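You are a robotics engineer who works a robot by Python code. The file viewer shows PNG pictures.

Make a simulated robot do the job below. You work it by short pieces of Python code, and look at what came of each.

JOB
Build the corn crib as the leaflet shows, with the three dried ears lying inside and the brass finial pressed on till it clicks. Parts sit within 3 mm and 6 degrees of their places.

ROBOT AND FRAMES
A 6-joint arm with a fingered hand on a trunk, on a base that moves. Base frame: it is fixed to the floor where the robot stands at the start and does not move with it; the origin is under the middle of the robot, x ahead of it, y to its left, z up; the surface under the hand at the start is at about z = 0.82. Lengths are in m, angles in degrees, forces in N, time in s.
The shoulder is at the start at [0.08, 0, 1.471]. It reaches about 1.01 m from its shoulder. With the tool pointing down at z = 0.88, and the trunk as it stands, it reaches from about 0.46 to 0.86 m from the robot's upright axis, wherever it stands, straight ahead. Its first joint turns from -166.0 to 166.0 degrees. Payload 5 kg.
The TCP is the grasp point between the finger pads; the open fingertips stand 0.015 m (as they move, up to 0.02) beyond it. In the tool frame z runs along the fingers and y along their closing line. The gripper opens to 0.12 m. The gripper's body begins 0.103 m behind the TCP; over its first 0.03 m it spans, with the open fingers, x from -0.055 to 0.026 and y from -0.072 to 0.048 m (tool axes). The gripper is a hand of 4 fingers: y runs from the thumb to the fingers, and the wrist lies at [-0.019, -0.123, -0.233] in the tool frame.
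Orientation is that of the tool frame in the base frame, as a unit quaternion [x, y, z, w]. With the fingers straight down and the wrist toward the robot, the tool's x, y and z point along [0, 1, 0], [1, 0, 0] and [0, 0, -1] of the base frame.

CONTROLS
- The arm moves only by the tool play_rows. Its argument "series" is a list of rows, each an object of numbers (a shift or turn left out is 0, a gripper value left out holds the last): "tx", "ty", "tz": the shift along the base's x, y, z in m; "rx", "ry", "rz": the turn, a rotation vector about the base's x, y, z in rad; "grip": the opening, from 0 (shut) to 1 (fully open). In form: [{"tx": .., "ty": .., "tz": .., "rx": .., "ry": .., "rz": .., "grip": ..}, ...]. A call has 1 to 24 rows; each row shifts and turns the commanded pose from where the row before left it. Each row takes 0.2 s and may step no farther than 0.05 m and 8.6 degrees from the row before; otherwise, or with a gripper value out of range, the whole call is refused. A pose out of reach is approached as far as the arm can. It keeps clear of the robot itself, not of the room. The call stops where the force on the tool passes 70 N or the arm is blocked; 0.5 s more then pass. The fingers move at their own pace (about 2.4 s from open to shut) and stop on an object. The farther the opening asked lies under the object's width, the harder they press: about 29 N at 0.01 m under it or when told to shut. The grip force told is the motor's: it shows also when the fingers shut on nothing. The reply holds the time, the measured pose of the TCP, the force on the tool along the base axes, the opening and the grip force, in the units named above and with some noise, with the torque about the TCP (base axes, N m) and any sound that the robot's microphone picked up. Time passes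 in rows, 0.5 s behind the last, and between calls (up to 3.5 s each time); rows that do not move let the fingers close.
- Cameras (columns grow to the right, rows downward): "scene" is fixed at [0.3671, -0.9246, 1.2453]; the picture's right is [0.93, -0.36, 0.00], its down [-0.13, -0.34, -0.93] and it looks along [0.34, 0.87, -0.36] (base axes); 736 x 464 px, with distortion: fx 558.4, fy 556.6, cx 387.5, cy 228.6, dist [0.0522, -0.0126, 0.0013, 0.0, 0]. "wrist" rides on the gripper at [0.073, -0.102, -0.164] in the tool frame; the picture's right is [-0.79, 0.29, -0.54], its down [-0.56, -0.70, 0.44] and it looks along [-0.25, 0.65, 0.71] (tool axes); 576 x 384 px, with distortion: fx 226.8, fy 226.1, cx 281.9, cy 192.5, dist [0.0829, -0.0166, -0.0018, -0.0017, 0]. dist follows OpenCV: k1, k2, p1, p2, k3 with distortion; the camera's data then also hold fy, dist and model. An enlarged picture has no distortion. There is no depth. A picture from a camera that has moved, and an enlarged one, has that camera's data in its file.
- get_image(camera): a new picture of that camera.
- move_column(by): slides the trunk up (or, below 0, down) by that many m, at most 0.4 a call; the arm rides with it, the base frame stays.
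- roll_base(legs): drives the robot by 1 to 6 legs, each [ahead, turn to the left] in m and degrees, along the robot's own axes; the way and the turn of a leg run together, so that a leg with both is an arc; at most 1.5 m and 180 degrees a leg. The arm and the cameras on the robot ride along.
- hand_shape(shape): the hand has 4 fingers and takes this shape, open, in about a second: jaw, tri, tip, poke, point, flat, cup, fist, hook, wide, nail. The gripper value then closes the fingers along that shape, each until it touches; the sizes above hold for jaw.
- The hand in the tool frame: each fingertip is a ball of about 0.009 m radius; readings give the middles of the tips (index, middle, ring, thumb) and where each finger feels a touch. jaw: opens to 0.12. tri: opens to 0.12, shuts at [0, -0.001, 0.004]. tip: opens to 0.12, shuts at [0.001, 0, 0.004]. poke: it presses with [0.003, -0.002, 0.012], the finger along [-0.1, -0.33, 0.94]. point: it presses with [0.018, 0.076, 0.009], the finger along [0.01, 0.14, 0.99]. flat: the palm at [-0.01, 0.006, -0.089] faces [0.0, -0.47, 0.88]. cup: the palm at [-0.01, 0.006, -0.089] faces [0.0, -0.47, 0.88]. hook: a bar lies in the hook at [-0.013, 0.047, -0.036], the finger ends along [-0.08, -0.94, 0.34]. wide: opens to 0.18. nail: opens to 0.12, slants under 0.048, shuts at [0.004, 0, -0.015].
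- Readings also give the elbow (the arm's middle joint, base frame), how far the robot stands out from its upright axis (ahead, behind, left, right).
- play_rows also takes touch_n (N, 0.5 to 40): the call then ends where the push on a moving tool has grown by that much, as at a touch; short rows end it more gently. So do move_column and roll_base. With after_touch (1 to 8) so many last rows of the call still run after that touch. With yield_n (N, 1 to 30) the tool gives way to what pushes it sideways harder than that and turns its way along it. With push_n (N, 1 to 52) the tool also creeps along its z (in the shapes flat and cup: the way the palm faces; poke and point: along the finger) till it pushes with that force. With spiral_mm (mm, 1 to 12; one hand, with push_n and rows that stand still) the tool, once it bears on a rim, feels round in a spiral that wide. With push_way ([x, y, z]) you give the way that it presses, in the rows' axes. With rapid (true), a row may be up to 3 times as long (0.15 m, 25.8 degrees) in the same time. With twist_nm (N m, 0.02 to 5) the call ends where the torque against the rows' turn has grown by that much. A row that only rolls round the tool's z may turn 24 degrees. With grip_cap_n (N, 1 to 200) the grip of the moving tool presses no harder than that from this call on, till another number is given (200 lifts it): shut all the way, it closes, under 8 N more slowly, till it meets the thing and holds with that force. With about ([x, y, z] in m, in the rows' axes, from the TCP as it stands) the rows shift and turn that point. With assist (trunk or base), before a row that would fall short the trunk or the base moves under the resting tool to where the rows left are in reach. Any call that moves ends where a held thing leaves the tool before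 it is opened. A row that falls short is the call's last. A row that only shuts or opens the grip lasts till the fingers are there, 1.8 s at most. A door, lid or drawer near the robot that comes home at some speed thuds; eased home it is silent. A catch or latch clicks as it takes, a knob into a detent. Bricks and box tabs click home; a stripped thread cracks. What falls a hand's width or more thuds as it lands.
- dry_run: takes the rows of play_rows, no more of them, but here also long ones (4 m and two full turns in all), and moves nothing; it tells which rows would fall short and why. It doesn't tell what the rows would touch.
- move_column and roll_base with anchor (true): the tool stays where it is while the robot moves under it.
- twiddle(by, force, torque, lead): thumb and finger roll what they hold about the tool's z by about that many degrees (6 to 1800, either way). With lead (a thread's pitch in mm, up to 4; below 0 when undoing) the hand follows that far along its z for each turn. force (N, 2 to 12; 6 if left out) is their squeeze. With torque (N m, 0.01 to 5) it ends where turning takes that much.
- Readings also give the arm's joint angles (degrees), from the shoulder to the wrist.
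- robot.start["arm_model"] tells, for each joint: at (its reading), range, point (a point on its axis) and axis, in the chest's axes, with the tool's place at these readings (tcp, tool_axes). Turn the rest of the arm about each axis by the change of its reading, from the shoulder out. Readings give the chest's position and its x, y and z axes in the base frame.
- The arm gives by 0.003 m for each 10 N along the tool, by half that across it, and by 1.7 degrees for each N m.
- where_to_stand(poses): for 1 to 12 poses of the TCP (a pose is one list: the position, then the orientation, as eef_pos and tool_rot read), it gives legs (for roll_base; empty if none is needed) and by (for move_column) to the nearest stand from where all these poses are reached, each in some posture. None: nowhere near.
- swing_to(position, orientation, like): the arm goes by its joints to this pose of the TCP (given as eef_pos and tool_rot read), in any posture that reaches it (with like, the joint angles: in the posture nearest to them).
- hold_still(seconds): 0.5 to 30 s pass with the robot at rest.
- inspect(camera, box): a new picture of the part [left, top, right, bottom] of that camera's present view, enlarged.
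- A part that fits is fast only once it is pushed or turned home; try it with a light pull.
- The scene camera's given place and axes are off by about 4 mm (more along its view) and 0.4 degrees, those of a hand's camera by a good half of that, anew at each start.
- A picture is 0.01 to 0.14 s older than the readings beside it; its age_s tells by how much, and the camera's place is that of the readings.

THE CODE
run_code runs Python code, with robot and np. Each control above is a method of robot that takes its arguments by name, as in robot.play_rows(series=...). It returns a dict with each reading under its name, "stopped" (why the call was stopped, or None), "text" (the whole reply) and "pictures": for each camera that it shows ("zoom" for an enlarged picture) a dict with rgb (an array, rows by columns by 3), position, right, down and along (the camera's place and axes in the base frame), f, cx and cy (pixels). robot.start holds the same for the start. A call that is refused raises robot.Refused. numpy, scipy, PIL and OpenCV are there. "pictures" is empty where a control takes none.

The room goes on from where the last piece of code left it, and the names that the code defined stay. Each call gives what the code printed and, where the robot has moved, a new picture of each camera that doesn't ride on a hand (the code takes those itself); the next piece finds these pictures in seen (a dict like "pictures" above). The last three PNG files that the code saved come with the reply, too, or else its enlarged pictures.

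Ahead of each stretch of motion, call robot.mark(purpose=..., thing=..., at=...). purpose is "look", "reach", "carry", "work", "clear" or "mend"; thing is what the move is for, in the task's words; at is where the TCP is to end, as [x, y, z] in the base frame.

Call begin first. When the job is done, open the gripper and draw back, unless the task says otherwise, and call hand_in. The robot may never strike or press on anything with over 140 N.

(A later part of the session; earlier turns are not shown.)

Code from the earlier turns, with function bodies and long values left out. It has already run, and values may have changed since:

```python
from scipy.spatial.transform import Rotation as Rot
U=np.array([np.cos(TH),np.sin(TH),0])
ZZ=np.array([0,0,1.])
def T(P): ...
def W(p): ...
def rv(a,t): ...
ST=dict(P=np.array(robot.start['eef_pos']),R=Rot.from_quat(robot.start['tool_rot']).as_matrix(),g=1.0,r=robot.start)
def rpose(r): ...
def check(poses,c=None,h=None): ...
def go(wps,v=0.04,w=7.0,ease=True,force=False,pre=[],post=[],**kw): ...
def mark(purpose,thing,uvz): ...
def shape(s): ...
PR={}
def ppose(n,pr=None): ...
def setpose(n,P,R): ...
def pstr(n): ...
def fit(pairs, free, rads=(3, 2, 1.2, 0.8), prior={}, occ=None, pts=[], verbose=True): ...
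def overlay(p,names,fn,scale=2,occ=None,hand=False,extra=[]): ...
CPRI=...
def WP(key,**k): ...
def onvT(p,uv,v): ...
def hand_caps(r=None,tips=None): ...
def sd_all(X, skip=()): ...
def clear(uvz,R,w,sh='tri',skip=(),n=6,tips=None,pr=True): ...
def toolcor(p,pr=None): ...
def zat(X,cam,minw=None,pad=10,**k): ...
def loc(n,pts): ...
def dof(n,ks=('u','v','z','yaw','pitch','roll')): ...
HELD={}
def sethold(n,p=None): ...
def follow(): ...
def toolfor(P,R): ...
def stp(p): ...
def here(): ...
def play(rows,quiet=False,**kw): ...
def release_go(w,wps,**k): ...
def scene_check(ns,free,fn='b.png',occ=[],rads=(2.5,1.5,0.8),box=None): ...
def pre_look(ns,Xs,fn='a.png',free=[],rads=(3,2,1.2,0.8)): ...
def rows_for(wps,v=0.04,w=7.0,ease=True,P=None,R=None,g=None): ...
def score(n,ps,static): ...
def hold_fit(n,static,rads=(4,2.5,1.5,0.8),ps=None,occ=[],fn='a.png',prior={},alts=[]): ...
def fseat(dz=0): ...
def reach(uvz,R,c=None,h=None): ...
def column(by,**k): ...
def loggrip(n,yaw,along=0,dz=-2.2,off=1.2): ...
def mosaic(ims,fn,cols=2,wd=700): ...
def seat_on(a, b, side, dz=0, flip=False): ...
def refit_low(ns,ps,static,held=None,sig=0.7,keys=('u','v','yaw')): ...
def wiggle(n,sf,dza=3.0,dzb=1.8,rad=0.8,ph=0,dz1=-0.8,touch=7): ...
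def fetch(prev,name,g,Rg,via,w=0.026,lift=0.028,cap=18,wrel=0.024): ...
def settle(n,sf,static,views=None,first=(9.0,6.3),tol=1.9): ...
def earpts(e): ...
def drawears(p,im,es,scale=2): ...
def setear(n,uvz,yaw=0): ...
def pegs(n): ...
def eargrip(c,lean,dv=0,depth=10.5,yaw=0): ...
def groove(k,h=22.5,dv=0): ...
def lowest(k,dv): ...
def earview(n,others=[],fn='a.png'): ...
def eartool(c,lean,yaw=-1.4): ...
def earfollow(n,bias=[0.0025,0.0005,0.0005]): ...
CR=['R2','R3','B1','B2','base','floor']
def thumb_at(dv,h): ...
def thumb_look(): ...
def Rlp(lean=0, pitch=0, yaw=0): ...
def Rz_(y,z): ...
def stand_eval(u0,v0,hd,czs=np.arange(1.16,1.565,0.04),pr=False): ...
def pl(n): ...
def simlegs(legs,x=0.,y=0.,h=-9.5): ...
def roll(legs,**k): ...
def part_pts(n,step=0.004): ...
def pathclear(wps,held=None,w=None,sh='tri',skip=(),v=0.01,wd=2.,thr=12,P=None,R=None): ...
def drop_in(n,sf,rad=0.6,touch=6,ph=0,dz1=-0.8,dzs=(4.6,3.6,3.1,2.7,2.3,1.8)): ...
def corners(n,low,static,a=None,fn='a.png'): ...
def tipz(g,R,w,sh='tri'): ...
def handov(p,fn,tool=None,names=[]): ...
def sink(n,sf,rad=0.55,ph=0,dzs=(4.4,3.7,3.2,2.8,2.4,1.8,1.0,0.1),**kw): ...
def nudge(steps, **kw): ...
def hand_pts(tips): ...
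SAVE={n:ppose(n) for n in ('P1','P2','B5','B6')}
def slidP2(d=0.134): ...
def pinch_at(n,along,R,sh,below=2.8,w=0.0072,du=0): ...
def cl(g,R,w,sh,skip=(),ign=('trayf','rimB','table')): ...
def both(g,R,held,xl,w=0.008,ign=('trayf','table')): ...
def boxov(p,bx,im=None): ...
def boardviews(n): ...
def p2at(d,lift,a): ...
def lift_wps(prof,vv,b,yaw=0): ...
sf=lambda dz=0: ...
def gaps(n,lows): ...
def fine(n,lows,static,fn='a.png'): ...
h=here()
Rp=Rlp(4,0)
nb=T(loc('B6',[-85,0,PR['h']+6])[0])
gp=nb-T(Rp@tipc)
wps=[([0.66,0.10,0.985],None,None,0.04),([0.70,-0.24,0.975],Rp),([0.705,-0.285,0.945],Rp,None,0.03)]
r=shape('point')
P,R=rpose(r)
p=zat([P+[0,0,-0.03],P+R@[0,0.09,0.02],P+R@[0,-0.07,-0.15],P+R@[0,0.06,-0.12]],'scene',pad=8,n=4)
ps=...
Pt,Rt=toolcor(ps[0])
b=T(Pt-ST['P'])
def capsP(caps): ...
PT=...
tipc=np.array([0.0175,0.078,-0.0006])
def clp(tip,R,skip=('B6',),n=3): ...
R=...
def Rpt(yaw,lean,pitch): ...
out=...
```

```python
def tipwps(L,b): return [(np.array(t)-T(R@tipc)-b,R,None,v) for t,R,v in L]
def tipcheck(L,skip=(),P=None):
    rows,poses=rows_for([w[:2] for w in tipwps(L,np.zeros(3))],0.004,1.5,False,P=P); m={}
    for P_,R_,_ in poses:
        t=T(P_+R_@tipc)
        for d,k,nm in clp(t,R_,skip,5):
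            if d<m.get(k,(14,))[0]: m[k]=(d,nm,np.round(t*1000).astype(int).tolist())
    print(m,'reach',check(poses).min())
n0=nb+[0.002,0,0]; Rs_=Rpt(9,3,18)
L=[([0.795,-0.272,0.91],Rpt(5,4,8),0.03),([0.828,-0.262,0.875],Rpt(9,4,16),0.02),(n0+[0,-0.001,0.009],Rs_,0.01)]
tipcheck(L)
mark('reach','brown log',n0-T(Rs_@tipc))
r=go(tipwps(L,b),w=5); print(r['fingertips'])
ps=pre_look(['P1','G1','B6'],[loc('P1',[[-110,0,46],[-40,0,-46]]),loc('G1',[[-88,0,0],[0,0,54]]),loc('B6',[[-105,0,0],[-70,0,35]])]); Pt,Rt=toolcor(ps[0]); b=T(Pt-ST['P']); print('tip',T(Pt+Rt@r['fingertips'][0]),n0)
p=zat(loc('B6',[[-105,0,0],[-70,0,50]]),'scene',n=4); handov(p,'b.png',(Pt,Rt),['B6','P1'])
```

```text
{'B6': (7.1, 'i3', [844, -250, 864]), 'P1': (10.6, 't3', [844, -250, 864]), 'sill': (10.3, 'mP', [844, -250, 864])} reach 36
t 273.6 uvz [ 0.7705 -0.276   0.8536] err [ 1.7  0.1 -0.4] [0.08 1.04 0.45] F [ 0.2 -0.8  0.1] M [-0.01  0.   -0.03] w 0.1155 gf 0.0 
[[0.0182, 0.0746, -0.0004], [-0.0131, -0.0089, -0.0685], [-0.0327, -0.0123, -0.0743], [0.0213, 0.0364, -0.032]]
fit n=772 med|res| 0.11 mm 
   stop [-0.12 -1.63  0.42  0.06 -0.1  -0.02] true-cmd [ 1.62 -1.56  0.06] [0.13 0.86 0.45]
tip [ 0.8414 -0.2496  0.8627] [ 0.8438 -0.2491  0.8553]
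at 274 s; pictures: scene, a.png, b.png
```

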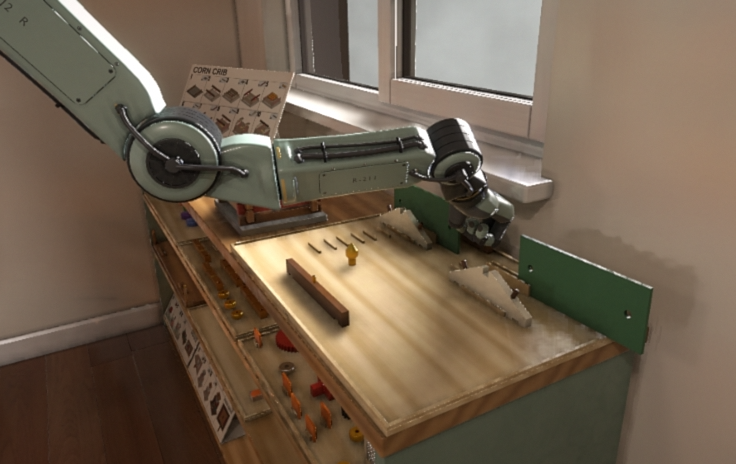

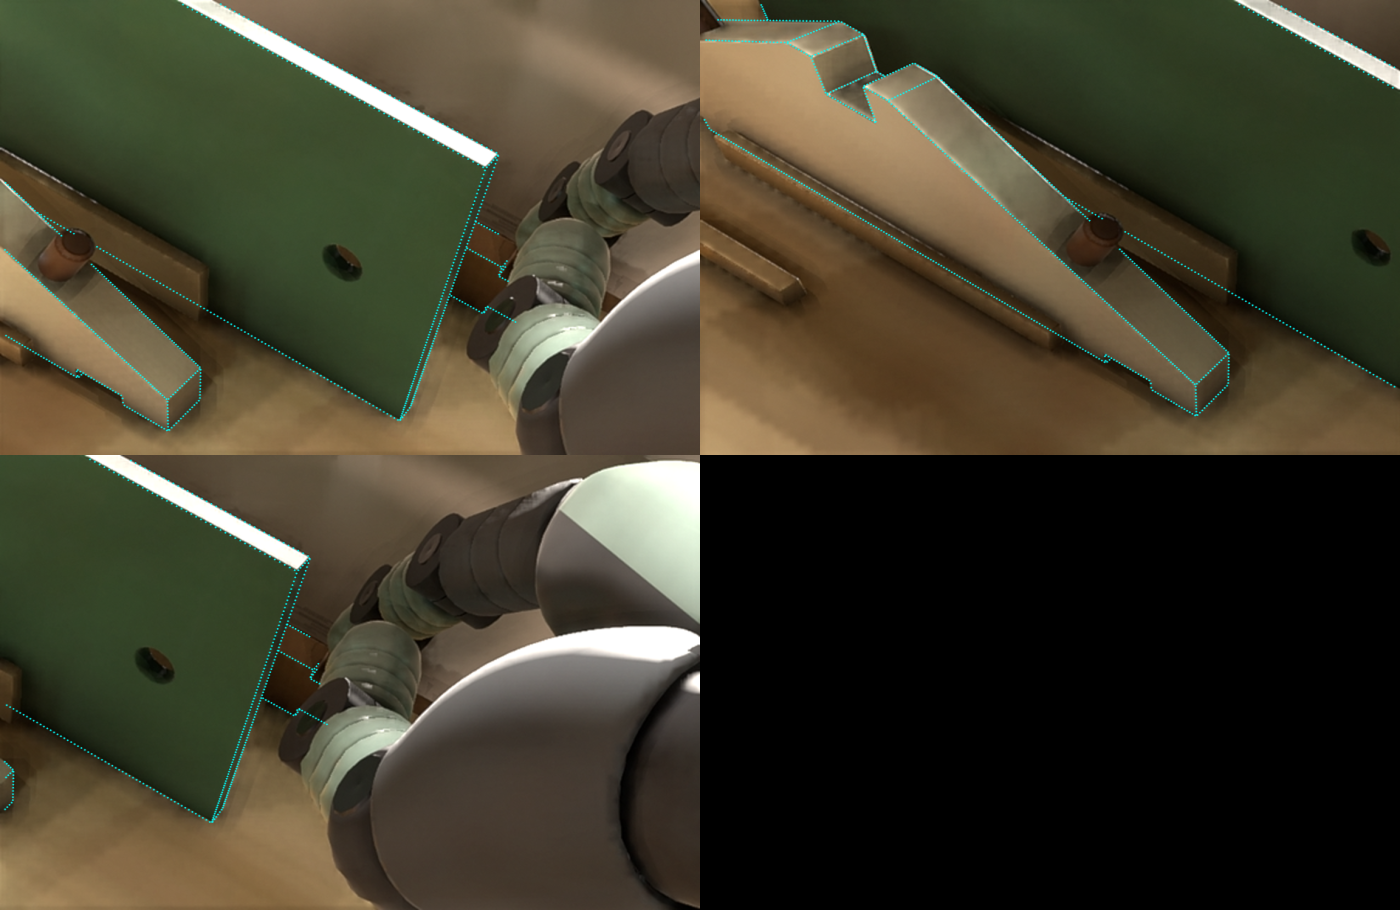

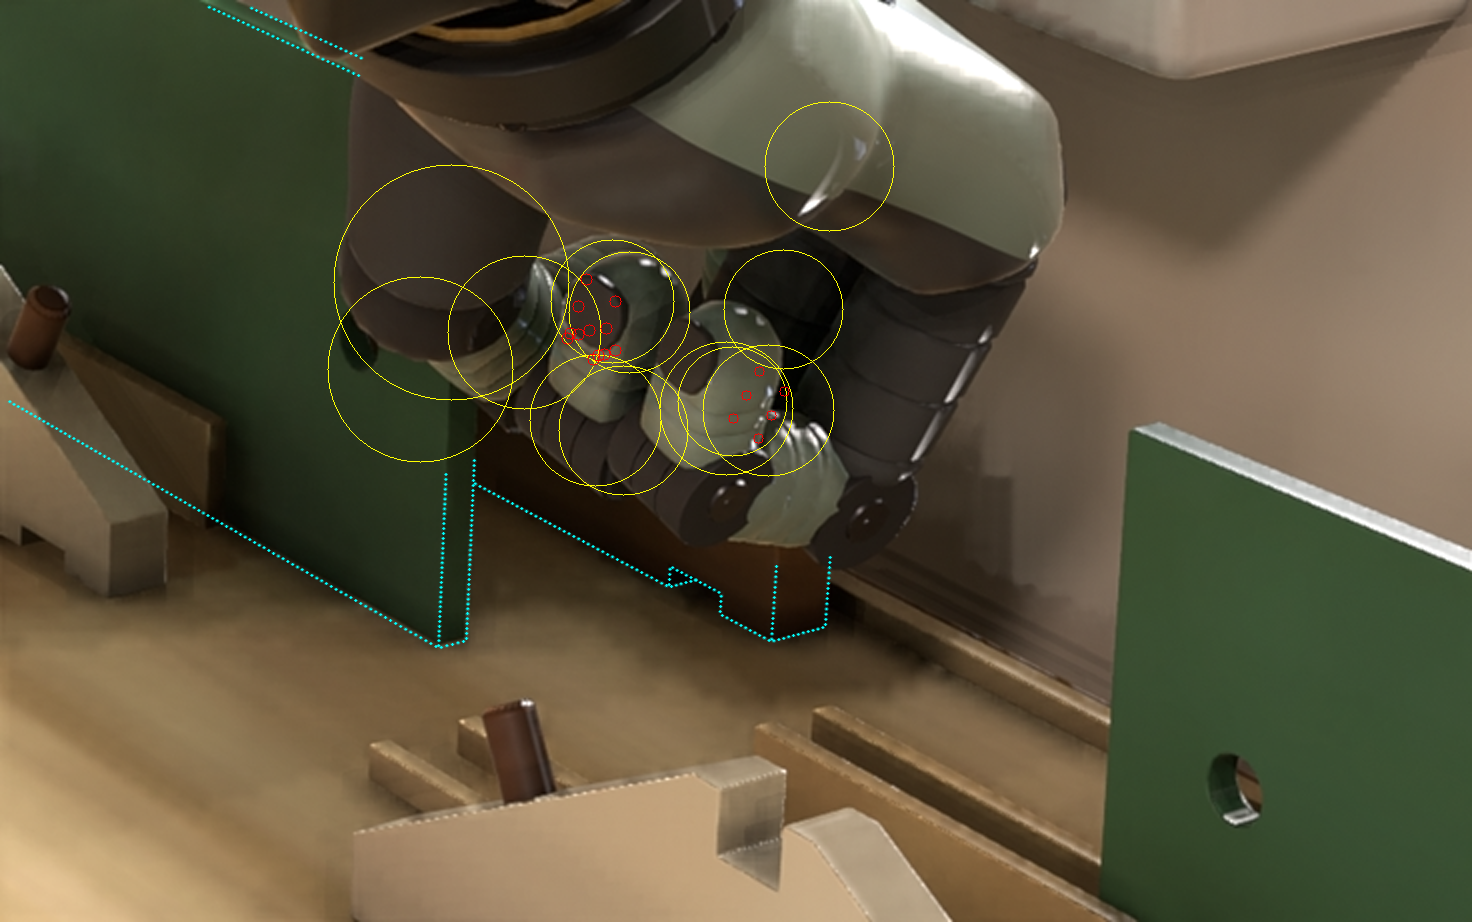

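```python
tipc=np.array([0.0182,0.0746,-0.0004]); mark('work','brown log',np.array([0.812,-0.332,nb[2]])-T(Rpt(9,0,-16)@tipc))
r=nudge([(2.3,0.5,-3.0),(0,0,-2.5),(0,0,-1.5),(0,0,-1.2),(0,0,-1.0)],touch_n=2.0)
P,R=rpose(r); print('tip',T(P+R@r['fingertips'][0]),r['fingertips'][0])
def dragrows(d,dpitch,dlean,n):
    P,R=ST['P'],ST['R']; t0=P+R@tipc; ax=rv(ZZ,np.radians(9)); rows=[]; Pp,Rp_=P,R
    for i in range(1,n+1):
        s=i/n; Rn_=rv(ax@U,np.radians(dpitch*s))@R@rv([1,0,0],np.radians(-dlean*s)); Pn=t0+W(d)*s-Rn_@tipc; t=Pn-Pp; w_=Rot.from_matrix(Rn_@Rp_.T).as_rotvec()
        rows.append(dict(tx=float(t[0]),ty=float(t[1]),tz=float(t[2]),rx=float(w_[0]),ry=float(w_[1]),rz=float(w_[2]))); Pp,Rp_=Pn,Rn_
    return rows
if 'touch:' in r['text'] or r['stopped']:
    r=play([{}]+dragrows(np.array([-0.0075,-0.021,0]),-6,-0.7,5),push_n=2.5)
    P,R=rpose(r); print('tip',T(P+R@r['fingertips'][0]),r['fingertips'][0])
    p=zat(loc('B6',[[-130,0,0],[-60,0,40]]),'scene',n=4); pw=zat(loc('B6',[[-130,0,0],[-60,0,30]]),'wrist',n=3,minw=120)
    mosaic([overlay(p,['B6','P1'],None),overlay(pw,['B6','P1'],None)],'a.png',wd=736)
```

```text
t 275.0 uvz [ 0.7725 -0.2757  0.8459] err [ 1.4 -0.2  1.1] [0.08 0.69 0.55] F [-0.7  0.5  2. ] M [ 0.06 -0.1   0.  ] w 0.0 gf 0.0 
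    touch: [[0.0172, 0.0748, 0.0041], -, -, -]
tip [ 0.8434 -0.2476  0.8548] [0.0182, 0.0746, -0.0004]
t 276.6 uvz [ 0.7669 -0.2954  0.8466] err [ 3.2  2.2 -0.8] [0.21 0.06 0.25] F [1.2 1.4 5.3] M [ 0.12 -0.31  0.12] w 0.0 gf 0.1 
    touch: [[0.0156, 0.0757, 0.0024], -, -, -]
tip [ 0.8406 -0.2666  0.8527] [0.0175, 0.0774, 0.0006]
at 277 s; pictures: scene, a.png
```

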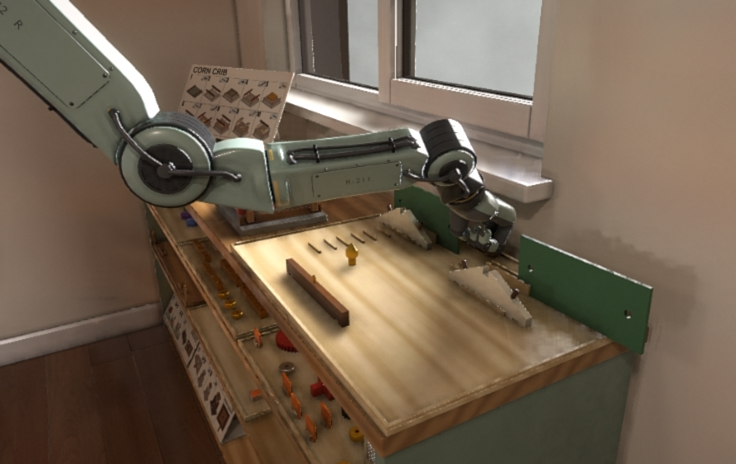

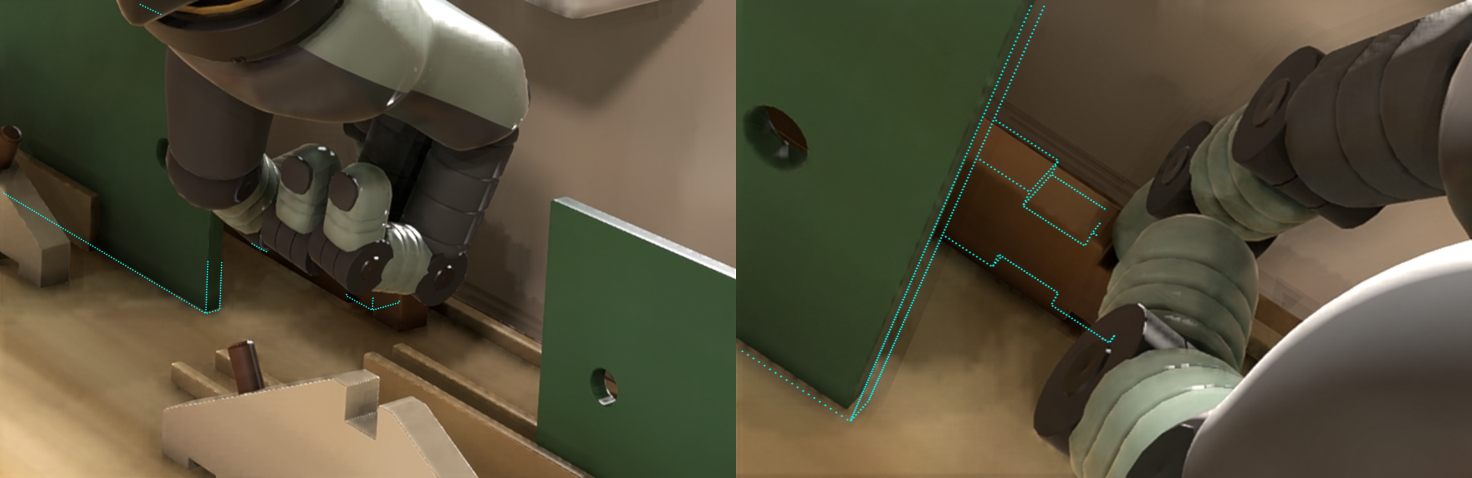

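```python
def b6fit(guess,yaws=(90,),fn='a.png'):
    PR['B6.u'],PR['B6.v']=guess
    pp=[zat(loc('B6',[[-115,0,0],[-20,0,30]]),'wrist',n=3,minw=120),zat(loc('P1',[[-110,0,46],[-60,0,-46]]),'wrist',minw=200),zat(loc('G1',[[-88,0,0],[-20,0,54]]),'wrist',minw=180),zat(loc('B6',[[-115,0,0],[-20,0,30]]),'scene',n=4)]
    pp=[p for p in pp if p]; sk=stp(pp[0]); fit([(p,['P1','G1']) for p in pp if p['cam']=='wrist'],sk,rads=(4,2,1),prior={k:CPRI[k] for k in sk},verbose=False); best=None; P_0=dict(PR)
    for yw in yaws:
      for du in (-3,0,3):
        PR.update(P_0); PR['B6.yaw']=yw; PR['B6.u']=guess[0]+du+85*np.cos(np.radians(yw)); ks=dof('B6',('u','v','yaw','roll'))
        fit([(p,['B6']) for p in pp],ks,rads=(3,2,1.2,0.8),prior={k:(PR[k],3) for k in ks},occ=['P1','P2','G2'],verbose=False); s=score('B6',pp,['P1','P2','G2'])
        if best is None or s>best[0]: best=(s,dict(PR))
    PR.update(best[1]); print(best[0],pstr('B6'),'notch',np.round(T(loc('B6',[-85,0,21.5])[0])*1000,1)); Pt,Rt=toolcor(pp[0]); print('tip',np.round(T(Pt+Rt@ST['r']['fingertips'][0])*1000,1))
    mosaic([overlay(p,['B6','P1','G1'],None) for p in pp],fn); return pp
_hc=hand_caps
def hand_caps(r=None,tips=None):
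    if r is not None and r.get('shape')=='point':
        X,Rr,N=PT; o=[]; i=0
        while i<len(N):
            j=i
            while j+1<len(N) and N[j+1]==N[i] and np.linalg.norm(X[j+1]-X[j])<0.01: j+=1
            o.append((X[i],X[j],Rr[i]/1000)); i=j+1
        return o[:-1]
    return _hc(r,tips)
pp=b6fit((839,-184),(88.5,90))
```

```text
0.92 B6 u 840.34 v -183.03 z 827.82 yaw 88.14 pitch 0.00 roll -0.46 notch [ 837.4 -268.   849.3]
tip [ 839.9 -268.1  851.6]
at 277 s; pictures: a.png
```

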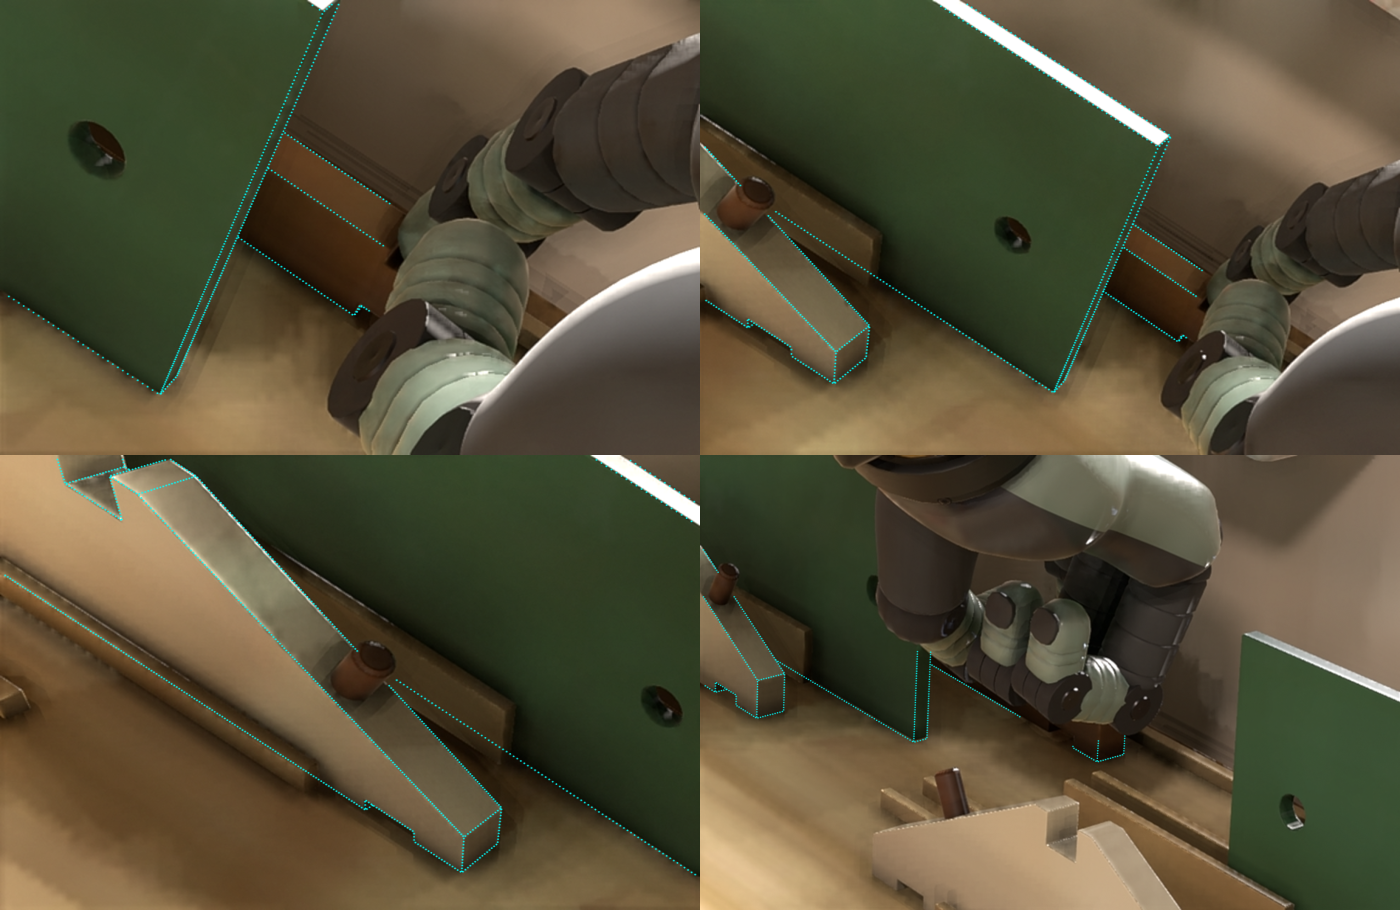

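```python
S0=(ST['P'].copy(),ST['R'].copy())
ra=dragrows(np.array([-0.021,-0.026,0]),-10,-1,6)
for row in ra: ST['P']=ST['P']+[row['tx'],row['ty'],row['tz']]; ST['R']=Rot.from_rotvec([row['rx'],row['ry'],row['rz']]).as_matrix()@ST['R']
rb=dragrows(np.array([-0.0065,-0.036,0]),-19,-1.3,7)
ST['P'],ST['R']=S0; P,R=S0
for row in ra+rb:
    P=P+[row['tx'],row['ty'],row['tz']]; R=Rot.from_rotvec([row['rx'],row['ry'],row['rz']]).as_matrix()@R; t=T(P+R@tipc)+[0.002,0,0]
    print(np.round(t*1000),[x for x in clp(t,R,n=4) if x[2]!='i3'][:2],reach(T(P),R)[0])
```

```text
[ 836. -271.  854.] [(14.1, 'sill', 'p'), (18.4, 'rP2b', 'rP')] 49
[ 833. -275.  854.] [(16.0, 'sill', 'p'), (19.4, 'rP2b', 'rP')] 49
[ 829. -280.  854.] [(18.5, 'sill', 'p'), (20.9, 'rP2b', 'rP')] 49
[ 826. -284.  854.] [(21.3, 'sill', 'p'), (22.6, 'rP2b', 'rP')] 48
[ 822. -288.  854.] [(23.9, 'P2', 'p'), (24.4, 'rP2b', 'rP')] 48
[ 819. -293.  854.] [(22.6, 'G2', 'rD'), (23.5, 'P2', 'p')] 48
[ 818. -298.  854.] [(22.5, 'G2', 'rD'), (23.8, 'G2pegs', 'mD')] 48
[ 817. -303.  854.] [(22.4, 'G2', 'rD'), (24.0, 'G2pegs', 'mD')] 48
[ 816. -308.  854.] [(22.3, 'G2', 'rD'), (24.1, 'P2', 'rD')] 49
[ 815. -313.  854.] [(20.9, 'P2', 'rP'), (22.3, 'G2', 'rD')] 49
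[ 814. -318.  854.] [(17.8, 'P2', 'rP'), (22.3, 'G2', 'rD')] 50
[ 813. -323.  854.] [(14.9, 'P2', 'rP'), (21.9, 'G2pegs', 't2')] 51
[ 812. -329.  854.] [(12.2, 'P2', 'rP'), (19.8, 'G2pegs', 't2')] 51
at 277 s; pictures: none, as the robot has not moved
```

```python
r=play(ra+rb,push_n=2.5)
pp=b6fit((810,-247),(78,81,84,87))
```

```text
t 279.7 uvz [ 0.7386 -0.359   0.8578] err [-0.8 -1.2 -1. ] [ 0.16 -0.05 -0.2 ] F [-0.2  1.3  3.7] M [ 0.18 -0.3   0.05] w 0.115 gf 0.0 
    touch: [[0.0189, 0.074, 0.0035], -, -, -]
0.69 B6 u 818.71 v -247.06 z 827.82 yaw 83.09 pitch 0.00 roll 0.30 notch [ 808.6 -331.5  849.3]
tip [ 808.5 -332.2  852.8]
at 280 s; pictures: scene, a.png
```

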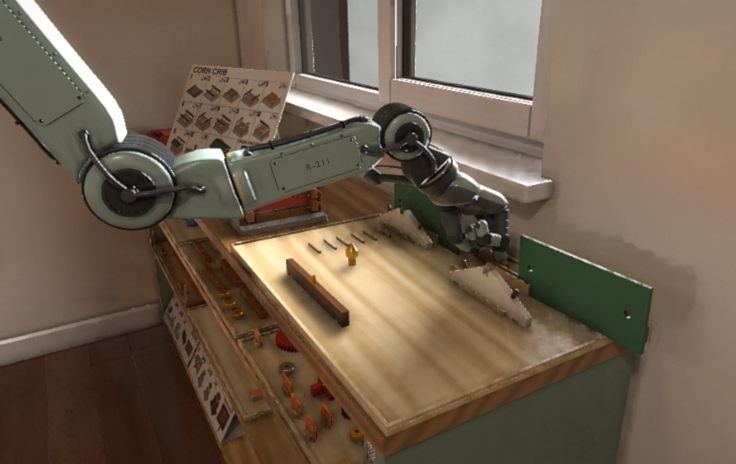

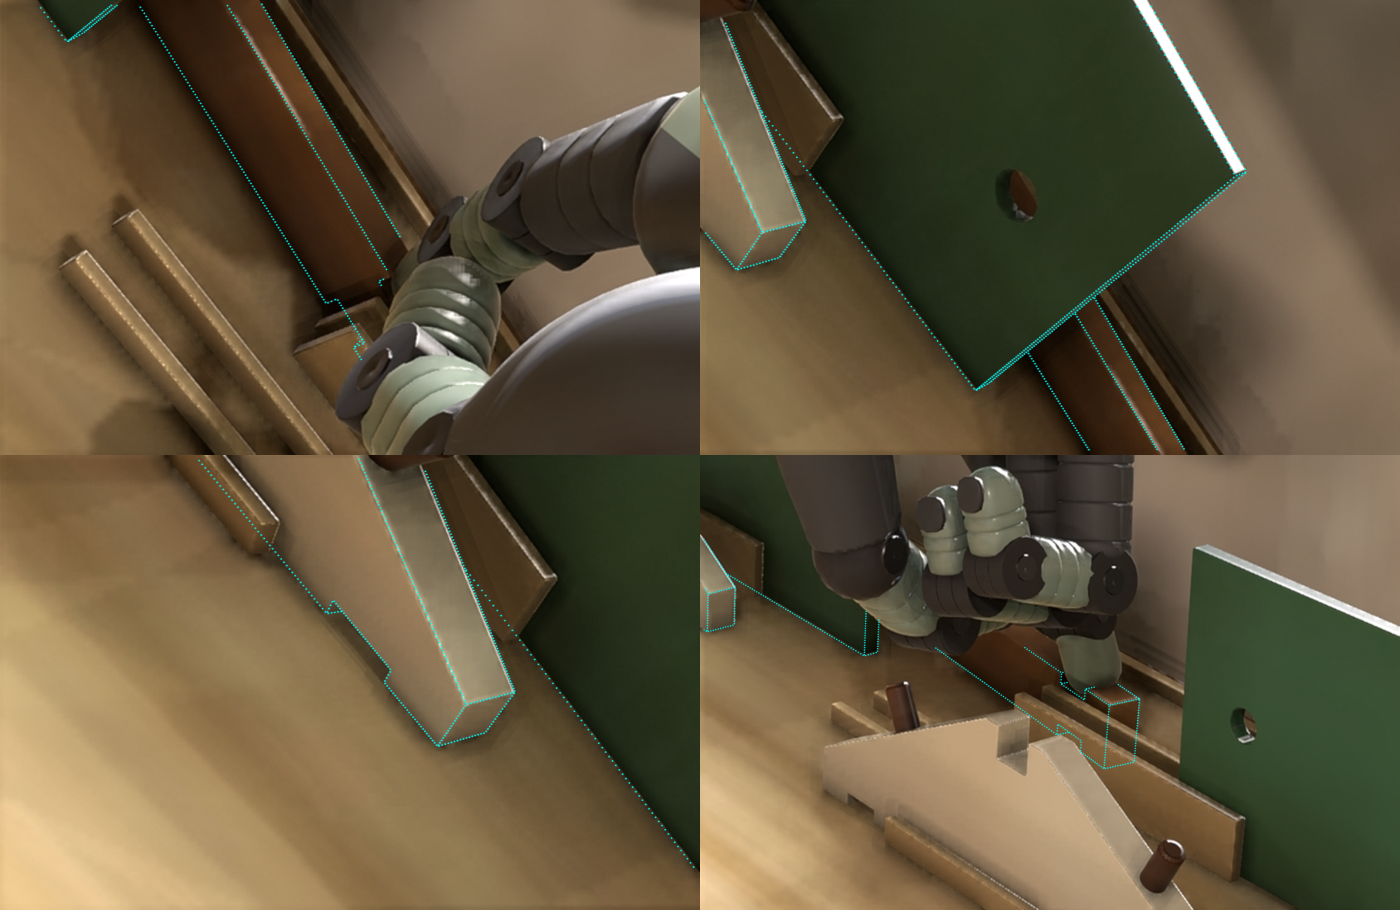

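```python
Pt,Rt=toolcor(pp[0]); print(T(Pt-ST['P'])*1000)
yw=PR['B6.yaw']-90
def Rl(lean,yaw): return Rlp(lean,0,yaw)
Rg=Rl(22.3,yw); g=pinch_at('B6',-51,Rg,'tri',1.6,du=-1.0); print(g,tipz(g,Rg,0.0072)); clear(g,Rg,0.0072,skip=('B6',)); clear(g+[0,0,0.004],Rg,0.021)
h=here(); Rw=Rl(12,yw); pw_=np.array([0.733,-0.296,0.908]); clear(pw_,Rw,0.12)
t0=T(ST['P']+ST['R']@tipc)
L=[(t0+[0,0.001,0.012],ST['R'],0.01),(pw_+T(Rw@tipc),Rw,0.03)]; tipcheck(L,skip=())
mark('clear','brown log',pw_); r=go(tipwps(L,np.zeros(3)),w=6)
mark('reach','brown log',g); r=shape('tri'); b=np.array([0.5,-1.0,0.0])/1000; vv=g[1]
wps=[([0.755,vv+0.004,0.895],Rl(24,yw),0.05,0.03),([0.772,vv+0.003,0.885],Rl(28,yw),0.024,0.03),([0.790,vv+0.002,0.869],Rl(29,yw),0.022,0.02),([0.800,vv+0.001,0.862],Rl(28,yw),None,0.012)]
pathclear(wps,None,None,thr=16,v=0.005)
```

```text
[-0.0809 -0.1461  0.3941]
[ 0.8102 -0.2974  0.8473] [[ 824.5 -288.   847.3]
 [ 822.5 -310.4  848.2]
 [ 799.9 -296.1  839.3]]
[ 810.2 -297.4  847.3] [(-0.2, 'trayf', 'tn'), (3.8, 'table', 'tn'), (5.9, 'sill', 'm1'), (11.9, 'rXb', 't2'), (19.5, 'rP2b', 't3'), (20.5, 'rimB', 'in')]
[ 810.2 -297.4  851.3] [(1.1, 'trayf', 'tn'), (2.5, 'sill', 'm1'), (2.9, 'B6', 'i3'), (5.1, 'table', 'tn'), (12.2, 'rXb', 't2'), (17.4, 'rimB', 'in')]
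[ 733. -296.  908.] [(17.4, 'sill', 'm2'), (43.2, 'P1', 'i3'), (52.7, 'trayf', 't3'), (56.7, 'table', 't3'), (59.0, 'B6', 'i3'), (62.5, 'rP2b', 'mn')]
{'B6': (-0.0, 'i3', [810, -330, 857]), 'rP2b': (9.4, 'i3', [810, -330, 857]), 'P2': (12.1, 'rP', [810, -330, 857])} reach 50
t 281.6 uvz [ 0.733  -0.2952  0.9062] err [ 0.   0.8 -1.8] [-0.31  0.85 -0.11] F [ 0.8 -0.1 -0.6] M [-0.03  0.01  0.  ] w 0.0 gf 0.0 
hand {'sill': (8.6, 'm1', [800, -296, 862]), 'rXb': (14.2, 't3', [800, -296, 862]), 'B6': (8.3, 'i3', [800, -296, 862]), 'trayf': (10.0, 'tn', [800, -296, 862]), 'table': (14.0, 'tn', [800, -296, 862])}
reach 52
at 283 s; pictures: scene
```

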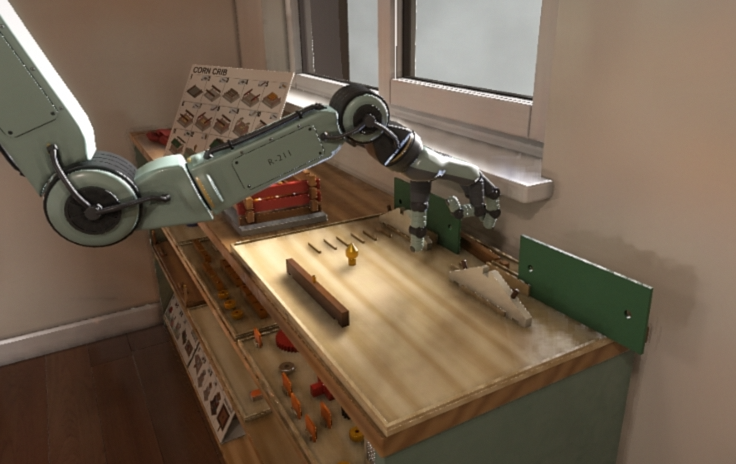

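```python
ps=pre_look(['P1','G1','G2','B6'],[loc('P1',[[-110,0,46],[-40,0,-46]]),loc('G1',[[-88,0,0],[0,0,54]]),loc('B6',[[-90,0,0],[0,0,22]])],fn=None,free=dof('B6',('u','yaw')))
Pt,Rt=toolcor(ps[0]); ST['P'],ST['R']=Pt.copy(),Rt.copy(); b=np.zeros(3)
r=go(wps,w=5)
ps=pre_look(['P1','G1','B6'],[loc('B6',[[-45,0,0],[20,0,22]]),loc('P1',[[-110,0,46],[-60,0,-46]]),loc('G1',[[-88,0,0],[-20,0,54]])],free=dof('B6',('u','yaw')))
Pt,Rt=toolcor(ps[0]); b=T(Pt-ST['P']); print(pstr('B6'))
```

```text
fit n=909 med|res| 0.15 mm B6.u=817.60(0.21) B6.yaw=82.63(0.17)
   stop [-1.3  -0.62 -0.73  0.01  0.07 -0.05] true-cmd [-1.24 -0.26 -2.83] [-0.19  0.95 -0.01]
t 285.7 uvz [ 0.8001 -0.2956  0.8628] err [0.1 0.7 0.8] [ 0.09 -0.52  0.12] F [-0.7  0.2  0.7] M [-0.03  0.02  0.01] w 0.0216 gf 0.0 
fit n=854 med|res| 0.08 mm B6.u=818.24(0.22) B6.yaw=82.65(0.33)
   stop [ 0.59 -1.17  0.83  0.04  0.03 -0.03] true-cmd [ 0.67 -0.42  1.63] [ 0.21 -0.5   0.14]
B6 u 818.24 v -247.06 z 827.82 yaw 82.65 pitch 0.00 roll 0.30
at 286 s; pictures: scene, a.png
```

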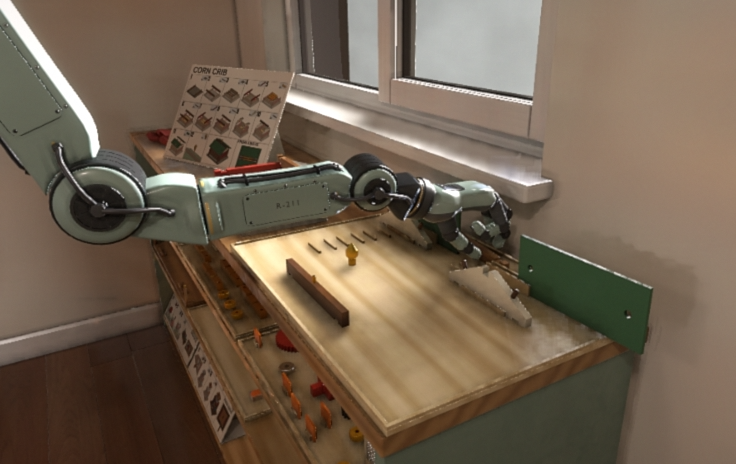

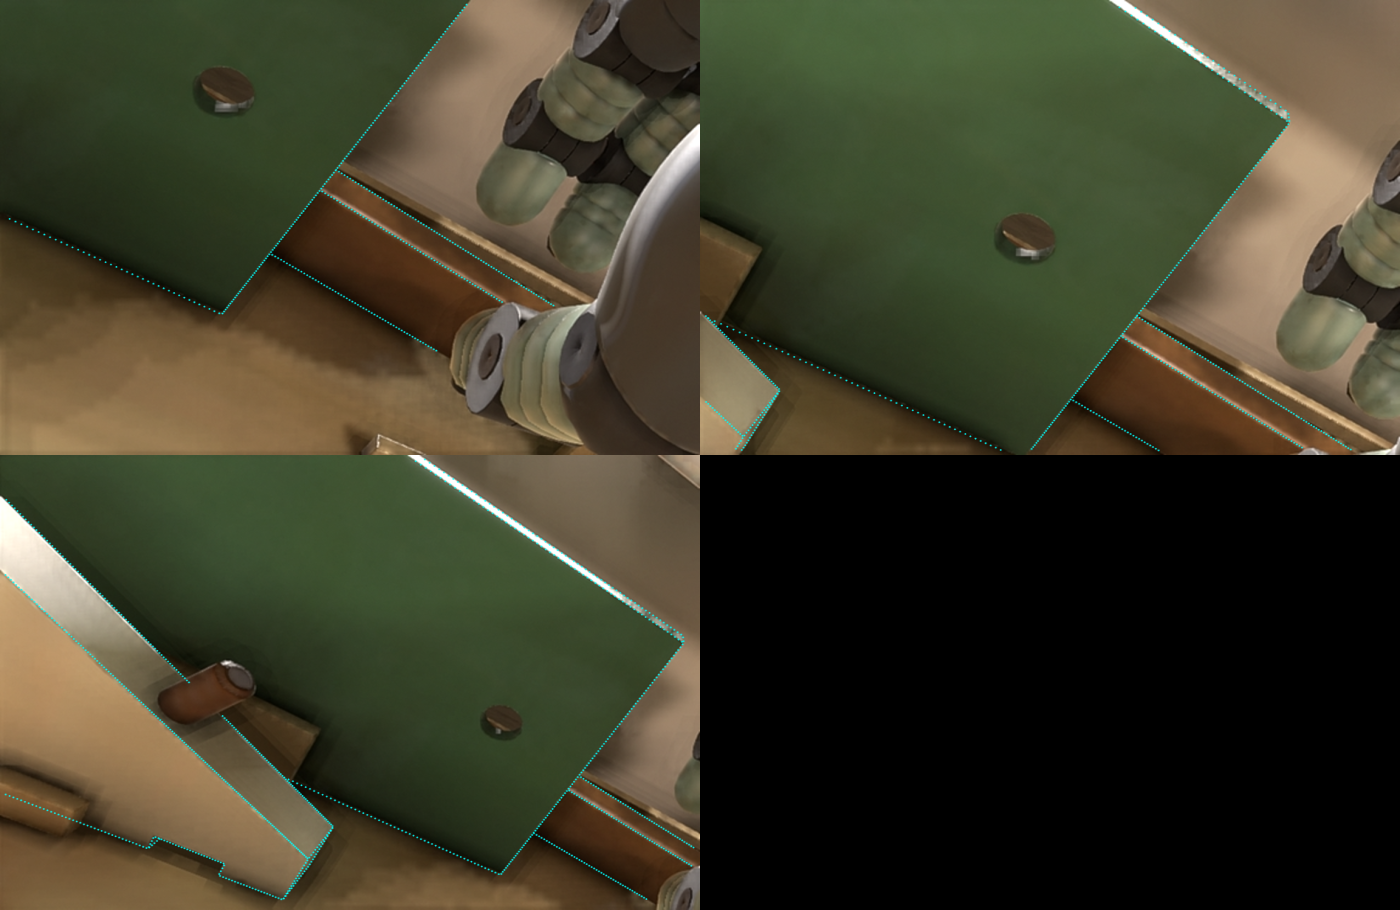

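```python
yw=PR['B6.yaw']-90; Rg=Rl(21.6,yw); g=pinch_at('B6',-51,Rl(22.1,yw),'tri',1.8,du=-0.3); print(g); vv=g[1]; SAVE['B6b']=ppose('B6')
wps=[(g+[-0.004,0.0005,0.0095],Rl(25,yw),None,0.005),(g+[-0.0007,0,0.0038],Rl(22.3,yw),0.021,0.004)]
pathclear(wps,None,0.022,thr=8,v=0.002,P=ST['P']+W(b))
r=go([(w[0]-b,)+w[1:] for w in wps],w=2,touch_n=4,ease=False)
if not r['stopped']:
    rows,_=rows_for([(g-b+[0,0,0.002],Rg,0.017,0.003),(g-b,Rg,0.010,0.003)],ease=False)
    r=play(rows+[dict(grip=0.0),{},{}],grip_cap_n=18); print(r['fingertips'])
    pp=[zat(loc('B6',[[-45,0,0],[20,0,22]]),'wrist',minw=130,n=3),zat(loc('P1',[[-110,0,46],[-60,0,-46]]),'wrist',minw=200),zat(loc('G1',[[-88,0,0],[-20,0,54]]),'wrist',minw=180),zat(loc('B6',[[-105,0,0],[20,0,22]]),'scene',n=4)]
    sk=stp(pp[0]); P5,R5=SAVE['B6b']; best=None; P_0=dict(PR)
    for rl in (6,11,16):
        PR.update(P_0); e0=P5+R5[:,1]*0.0058; Rr_=rv(R5[:,0],np.radians(-rl)); setpose('B6',e0+Rr_@(P5-e0)+U*0.002,Rr_@R5)
        fit([(p,['B6','P1','G1','P2','G2']) for p in pp],sk+dof('B6'),rads=(2.5,1.5,0.8),prior={**{k:CPRI[k] for k in sk},**{k:(PR[k],s) for k,s in zip(dof('B6'),(2,0.5,0.7,2,0.3,6))}},verbose=False); s=score('B6',pp,['P1','P2','G2']); print(s,pstr('B6'))
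        if best is None or s>best[0]: best=(s,dict(PR))
    PR.update(best[1]); sethold('B6',pp[0]); Pt,Rt=toolcor(pp[0]); b=T(Pt-ST['P']); print('bias',b*1000,T(Pt))
    mosaic([overlay(p,['B6','P1','P2','G1'],None) for p in pp],'a.png')
```

```text
[ 0.81   -0.2974  0.8472]
hand {'sill': (3.5, 'm1', [809, -297, 851]), 'B6': (3.1, 'i3', [808, -297, 853]), 'trayf': (0.5, 'tn', [809, -297, 851]), 'table': (4.5, 'tn', [809, -297, 851])}
reach 70
t 287.7 uvz [ 0.8099 -0.296   0.8509] err [1.3 0.9 1.5] [ 0.18 -0.66  0.22] F [0.5 0.4 2.5] M [0.05 0.05 0.  ] w 0.0224 gf 0.1 
    touch: [-, -, -, [0.0048, -0.0237, 0.0154]]
t 289.3 uvz [ 0.8094 -0.2951  0.8472] err [0.1 1.8 1.6] [ 0.25 -0.54  0.06] F [-0.4 -0.3  2.8] M [-0.03  0.01 -0.04] w 0.0139 gf 18.1 
    touch: [[0.0108, 0.0084, 0.0028], [-0.0113, 0.0081, 0.0018], -, [-0.0001, -0.0038, 0.0027]]
[[0.011, 0.0142, 0.0044], [-0.0112, 0.0139, 0.0039], [-0.0324, -0.0059, -0.0779], [0.0011, -0.0105, 0.0011]]
0.79 B6 u 823.41 v -247.24 z 829.17 yaw 82.20 pitch -0.20 roll -11.01
0.77 B6 u 823.20 v -247.30 z 829.37 yaw 82.27 pitch -0.28 roll -11.05
0.67 B6 u 823.15 v -247.51 z 829.59 yaw 81.48 pitch -0.42 roll -11.39
in hand [51.1231 -0.5865 18.9751] [-168.98   -0.33    0.45]
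bias [ 1.1102 -0.2853  1.0981] [ 0.8104 -0.2972  0.8467]
at 289 s; pictures: scene, a.png
```

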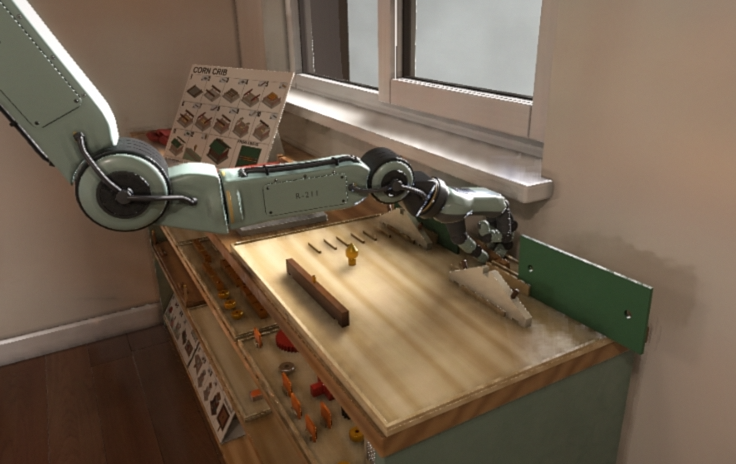

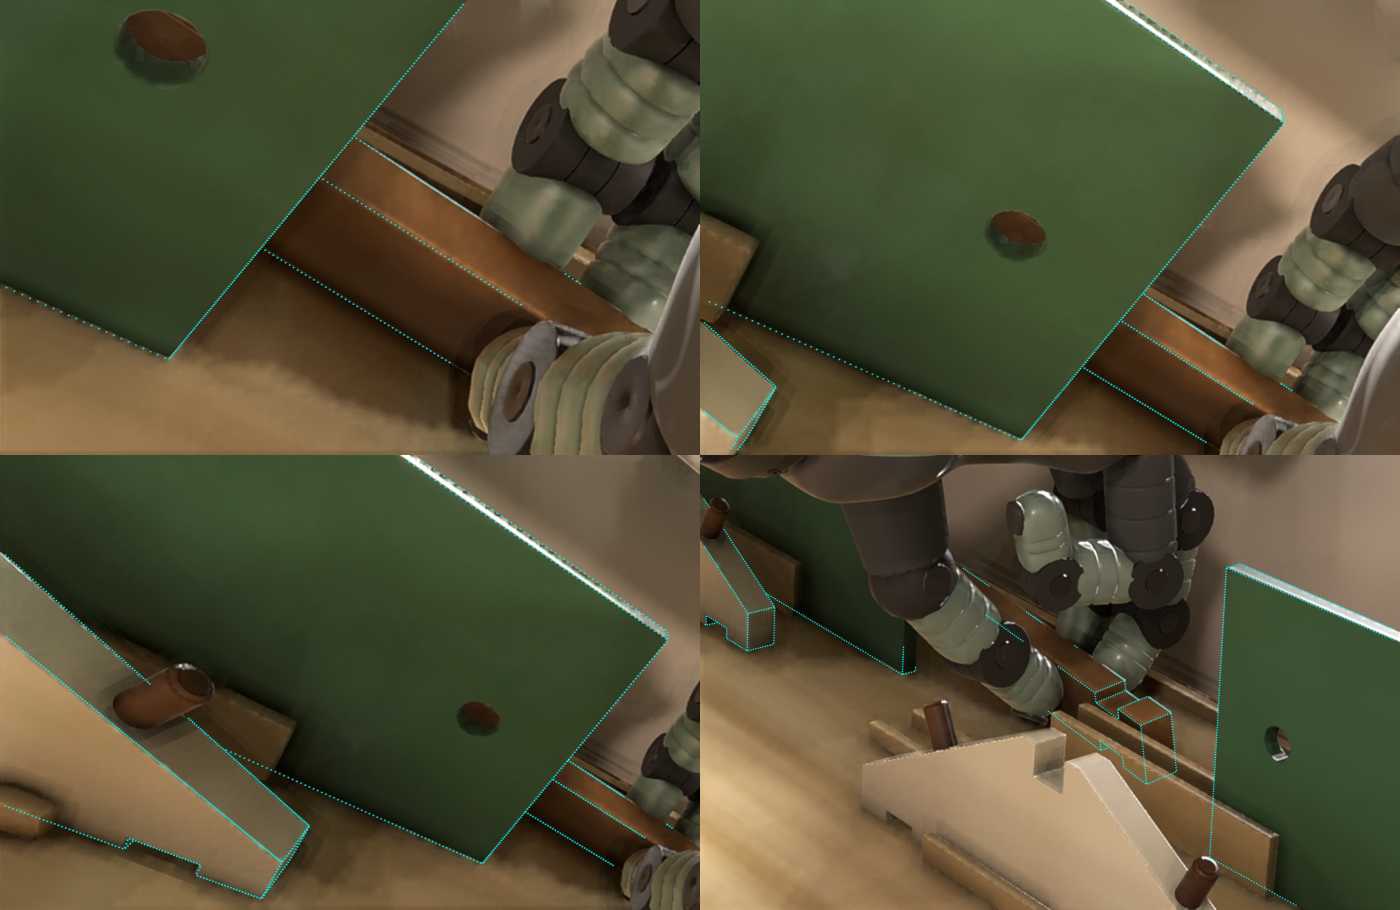

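```python
xl=part_pts('B6',0.008)@HELD['R'].T+HELD['P']
for z in (852,860,870,880,895,915,932,940,950):
    out=[]
    for yaw in (-7,-12,-17):
      for lean in (27,33,39):
        bb=None
        for u in np.arange(770,814,2):
            gq=np.array([u/1000,vv,z/1000]); Rq=Rl(lean,yaw); a,b_=both(gq,Rq,'B6',xl); lo=[x for x in clear(gq,Rq,0.008,'tri',('B6',),n=12,pr=False) if x[1]=='trayf']
            m=min(a[0],b_[0],(lo[0][0]+5) if lo else 99)
            if bb is None or m>bb[0]: bb=(m,u,a[1] if a[0]<b_[0] else b_[1])
        out.append('y%d l%d:%.0f@%d'%(yaw,lean,bb[0],bb[1]))
    print(z,out)
```

```text
852 ['y-7 l27:7@812', 'y-7 l33:6@812', 'y-7 l39:6@812', 'y-12 l27:2@810', 'y-12 l33:3@810', 'y-12 l39:3@808', 'y-17 l27:1@802', 'y-17 l33:0@800', 'y-17 l39:-0@800']
860 ['y-7 l27:5@808', 'y-7 l33:9@810', 'y-7 l39:13@812', 'y-12 l27:4@812', 'y-12 l33:7@812', 'y-12 l39:8@812', 'y-17 l27:1@802', 'y-17 l33:2@812', 'y-17 l39:4@812']
870 ['y-7 l27:5@794', 'y-7 l33:6@806', 'y-7 l39:9@806', 'y-12 l27:4@798', 'y-12 l33:5@808', 'y-12 l39:8@810', 'y-17 l27:5@786', 'y-17 l33:5@784', 'y-17 l39:6@812']
880 ['y-7 l27:5@794', 'y-7 l33:6@796', 'y-7 l39:8@798', 'y-12 l27:8@792', 'y-12 l33:9@794', 'y-12 l39:11@796', 'y-17 l27:10@790', 'y-17 l33:12@792', 'y-17 l39:13@794']
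895 ['y-7 l27:1@792', 'y-7 l33:4@794', 'y-7 l39:7@798', 'y-12 l27:4@790', 'y-12 l33:8@792', 'y-12 l39:10@796', 'y-17 l27:7@788', 'y-17 l33:10@790', 'y-17 l39:12@794']
915 ['y-7 l27:1@792', 'y-7 l33:4@794', 'y-7 l39:6@796', 'y-12 l27:4@790', 'y-12 l33:8@792', 'y-12 l39:9@794', 'y-17 l27:7@786', 'y-17 l33:10@790', 'y-17 l39:11@792']
932 ['y-7 l27:5@788', 'y-7 l33:8@790', 'y-7 l39:10@790', 'y-12 l27:8@786', 'y-12 l33:11@788', 'y-12 l39:11@786', 'y-17 l27:11@784', 'y-17 l33:11@784', 'y-17 l39:10@780']
940 ['y-7 l27:5@790', 'y-7 l33:9@790', 'y-7 l39:11@790', 'y-12 l27:6@784', 'y-12 l33:6@782', 'y-12 l39:8@782', 'y-17 l27:4@778', 'y-17 l33:3@774', 'y-17 l39:4@772']
950 ['y-7 l27:12@778', 'y-7 l33:13@786', 'y-7 l39:13@784', 'y-12 l27:12@770', 'y-12 l33:12@770', 'y-12 l39:13@770', 'y-17 l27:6@770', 'y-17 l33:6@770', 'y-17 l39:7@770']
at 289 s; pictures: none, as the robot has not moved
```

```python
prof6=[(851.5,27,811.5,-7.3),(860,35,811,-7.3),(870,40,806,-7.5),(880,40,797.5,-11),(895,40,796,-12),(915,40,795,-12),(932,40,790,-9),(943,38,787,-5),(955,34,776,-2),(965,28,755,0)]
def l6(b): return [(np.array([u/1000,vv,z/1000])-b,Rl(l-0.5*(abs(b).sum()>0),y)) for z,l,u,y in prof6]
pathclear(l6(0*b),'B6',0.008,v=0.003,P=ST['P']+W(b))
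sf=lambda dz=0: seat_on('R4','R1',-1,dz)
mark('carry','brown log',toolfor(*sf(0))[0])
r=go(l6(b),v=0.008,w=3.0,touch_n=7); follow()
ps=hold_fit('B6',[],occ=['P1','P2'])
```

```text
hand {'trayf': (0.5, 'tn', [811, -297, 848]), 'table': (4.5, 'tn', [811, -297, 848]), 'sill': (6.4, 'm1', [811, -297, 848])}
part {'table': (5.8, [811, -297, 848]), 'trayf': (1.8, [811, -297, 848]), 'rimB': (6.3, [811, -297, 852]), 'rP2b': (3.3, [811, -297, 848]), 'P1': (7.1, [788, -297, 941])}
reach 47
t 296.0 uvz [ 0.7549 -0.2963  0.964 ] err [1.  0.8 0.1] [-0.06 -0.33 -0.15] F [-0.6  0.2 -1.2] M [0.   0.   0.02] w 0.0143 gf 17.7 
    touch: [[0.0113, 0.0081, 0.0033], [-0.0111, 0.008, 0.0027], -, [0.0013, -0.0041, 0.0029]]
score (np.float64(0.98), np.float64(0.87)) B6 u 763.74 v -245.28 z 946.07 yaw 90.32 pitch 0.54 roll -17.00 | stop [ 0.3 -0.1  0.  -0.  -0.   0. ] true-cmd [1.2 0.7 0.1]
in hand [51.1692 -0.8113 19.7655] [-169.16   -0.18   -0.58]
at 296 s; pictures: scene, a.png
```

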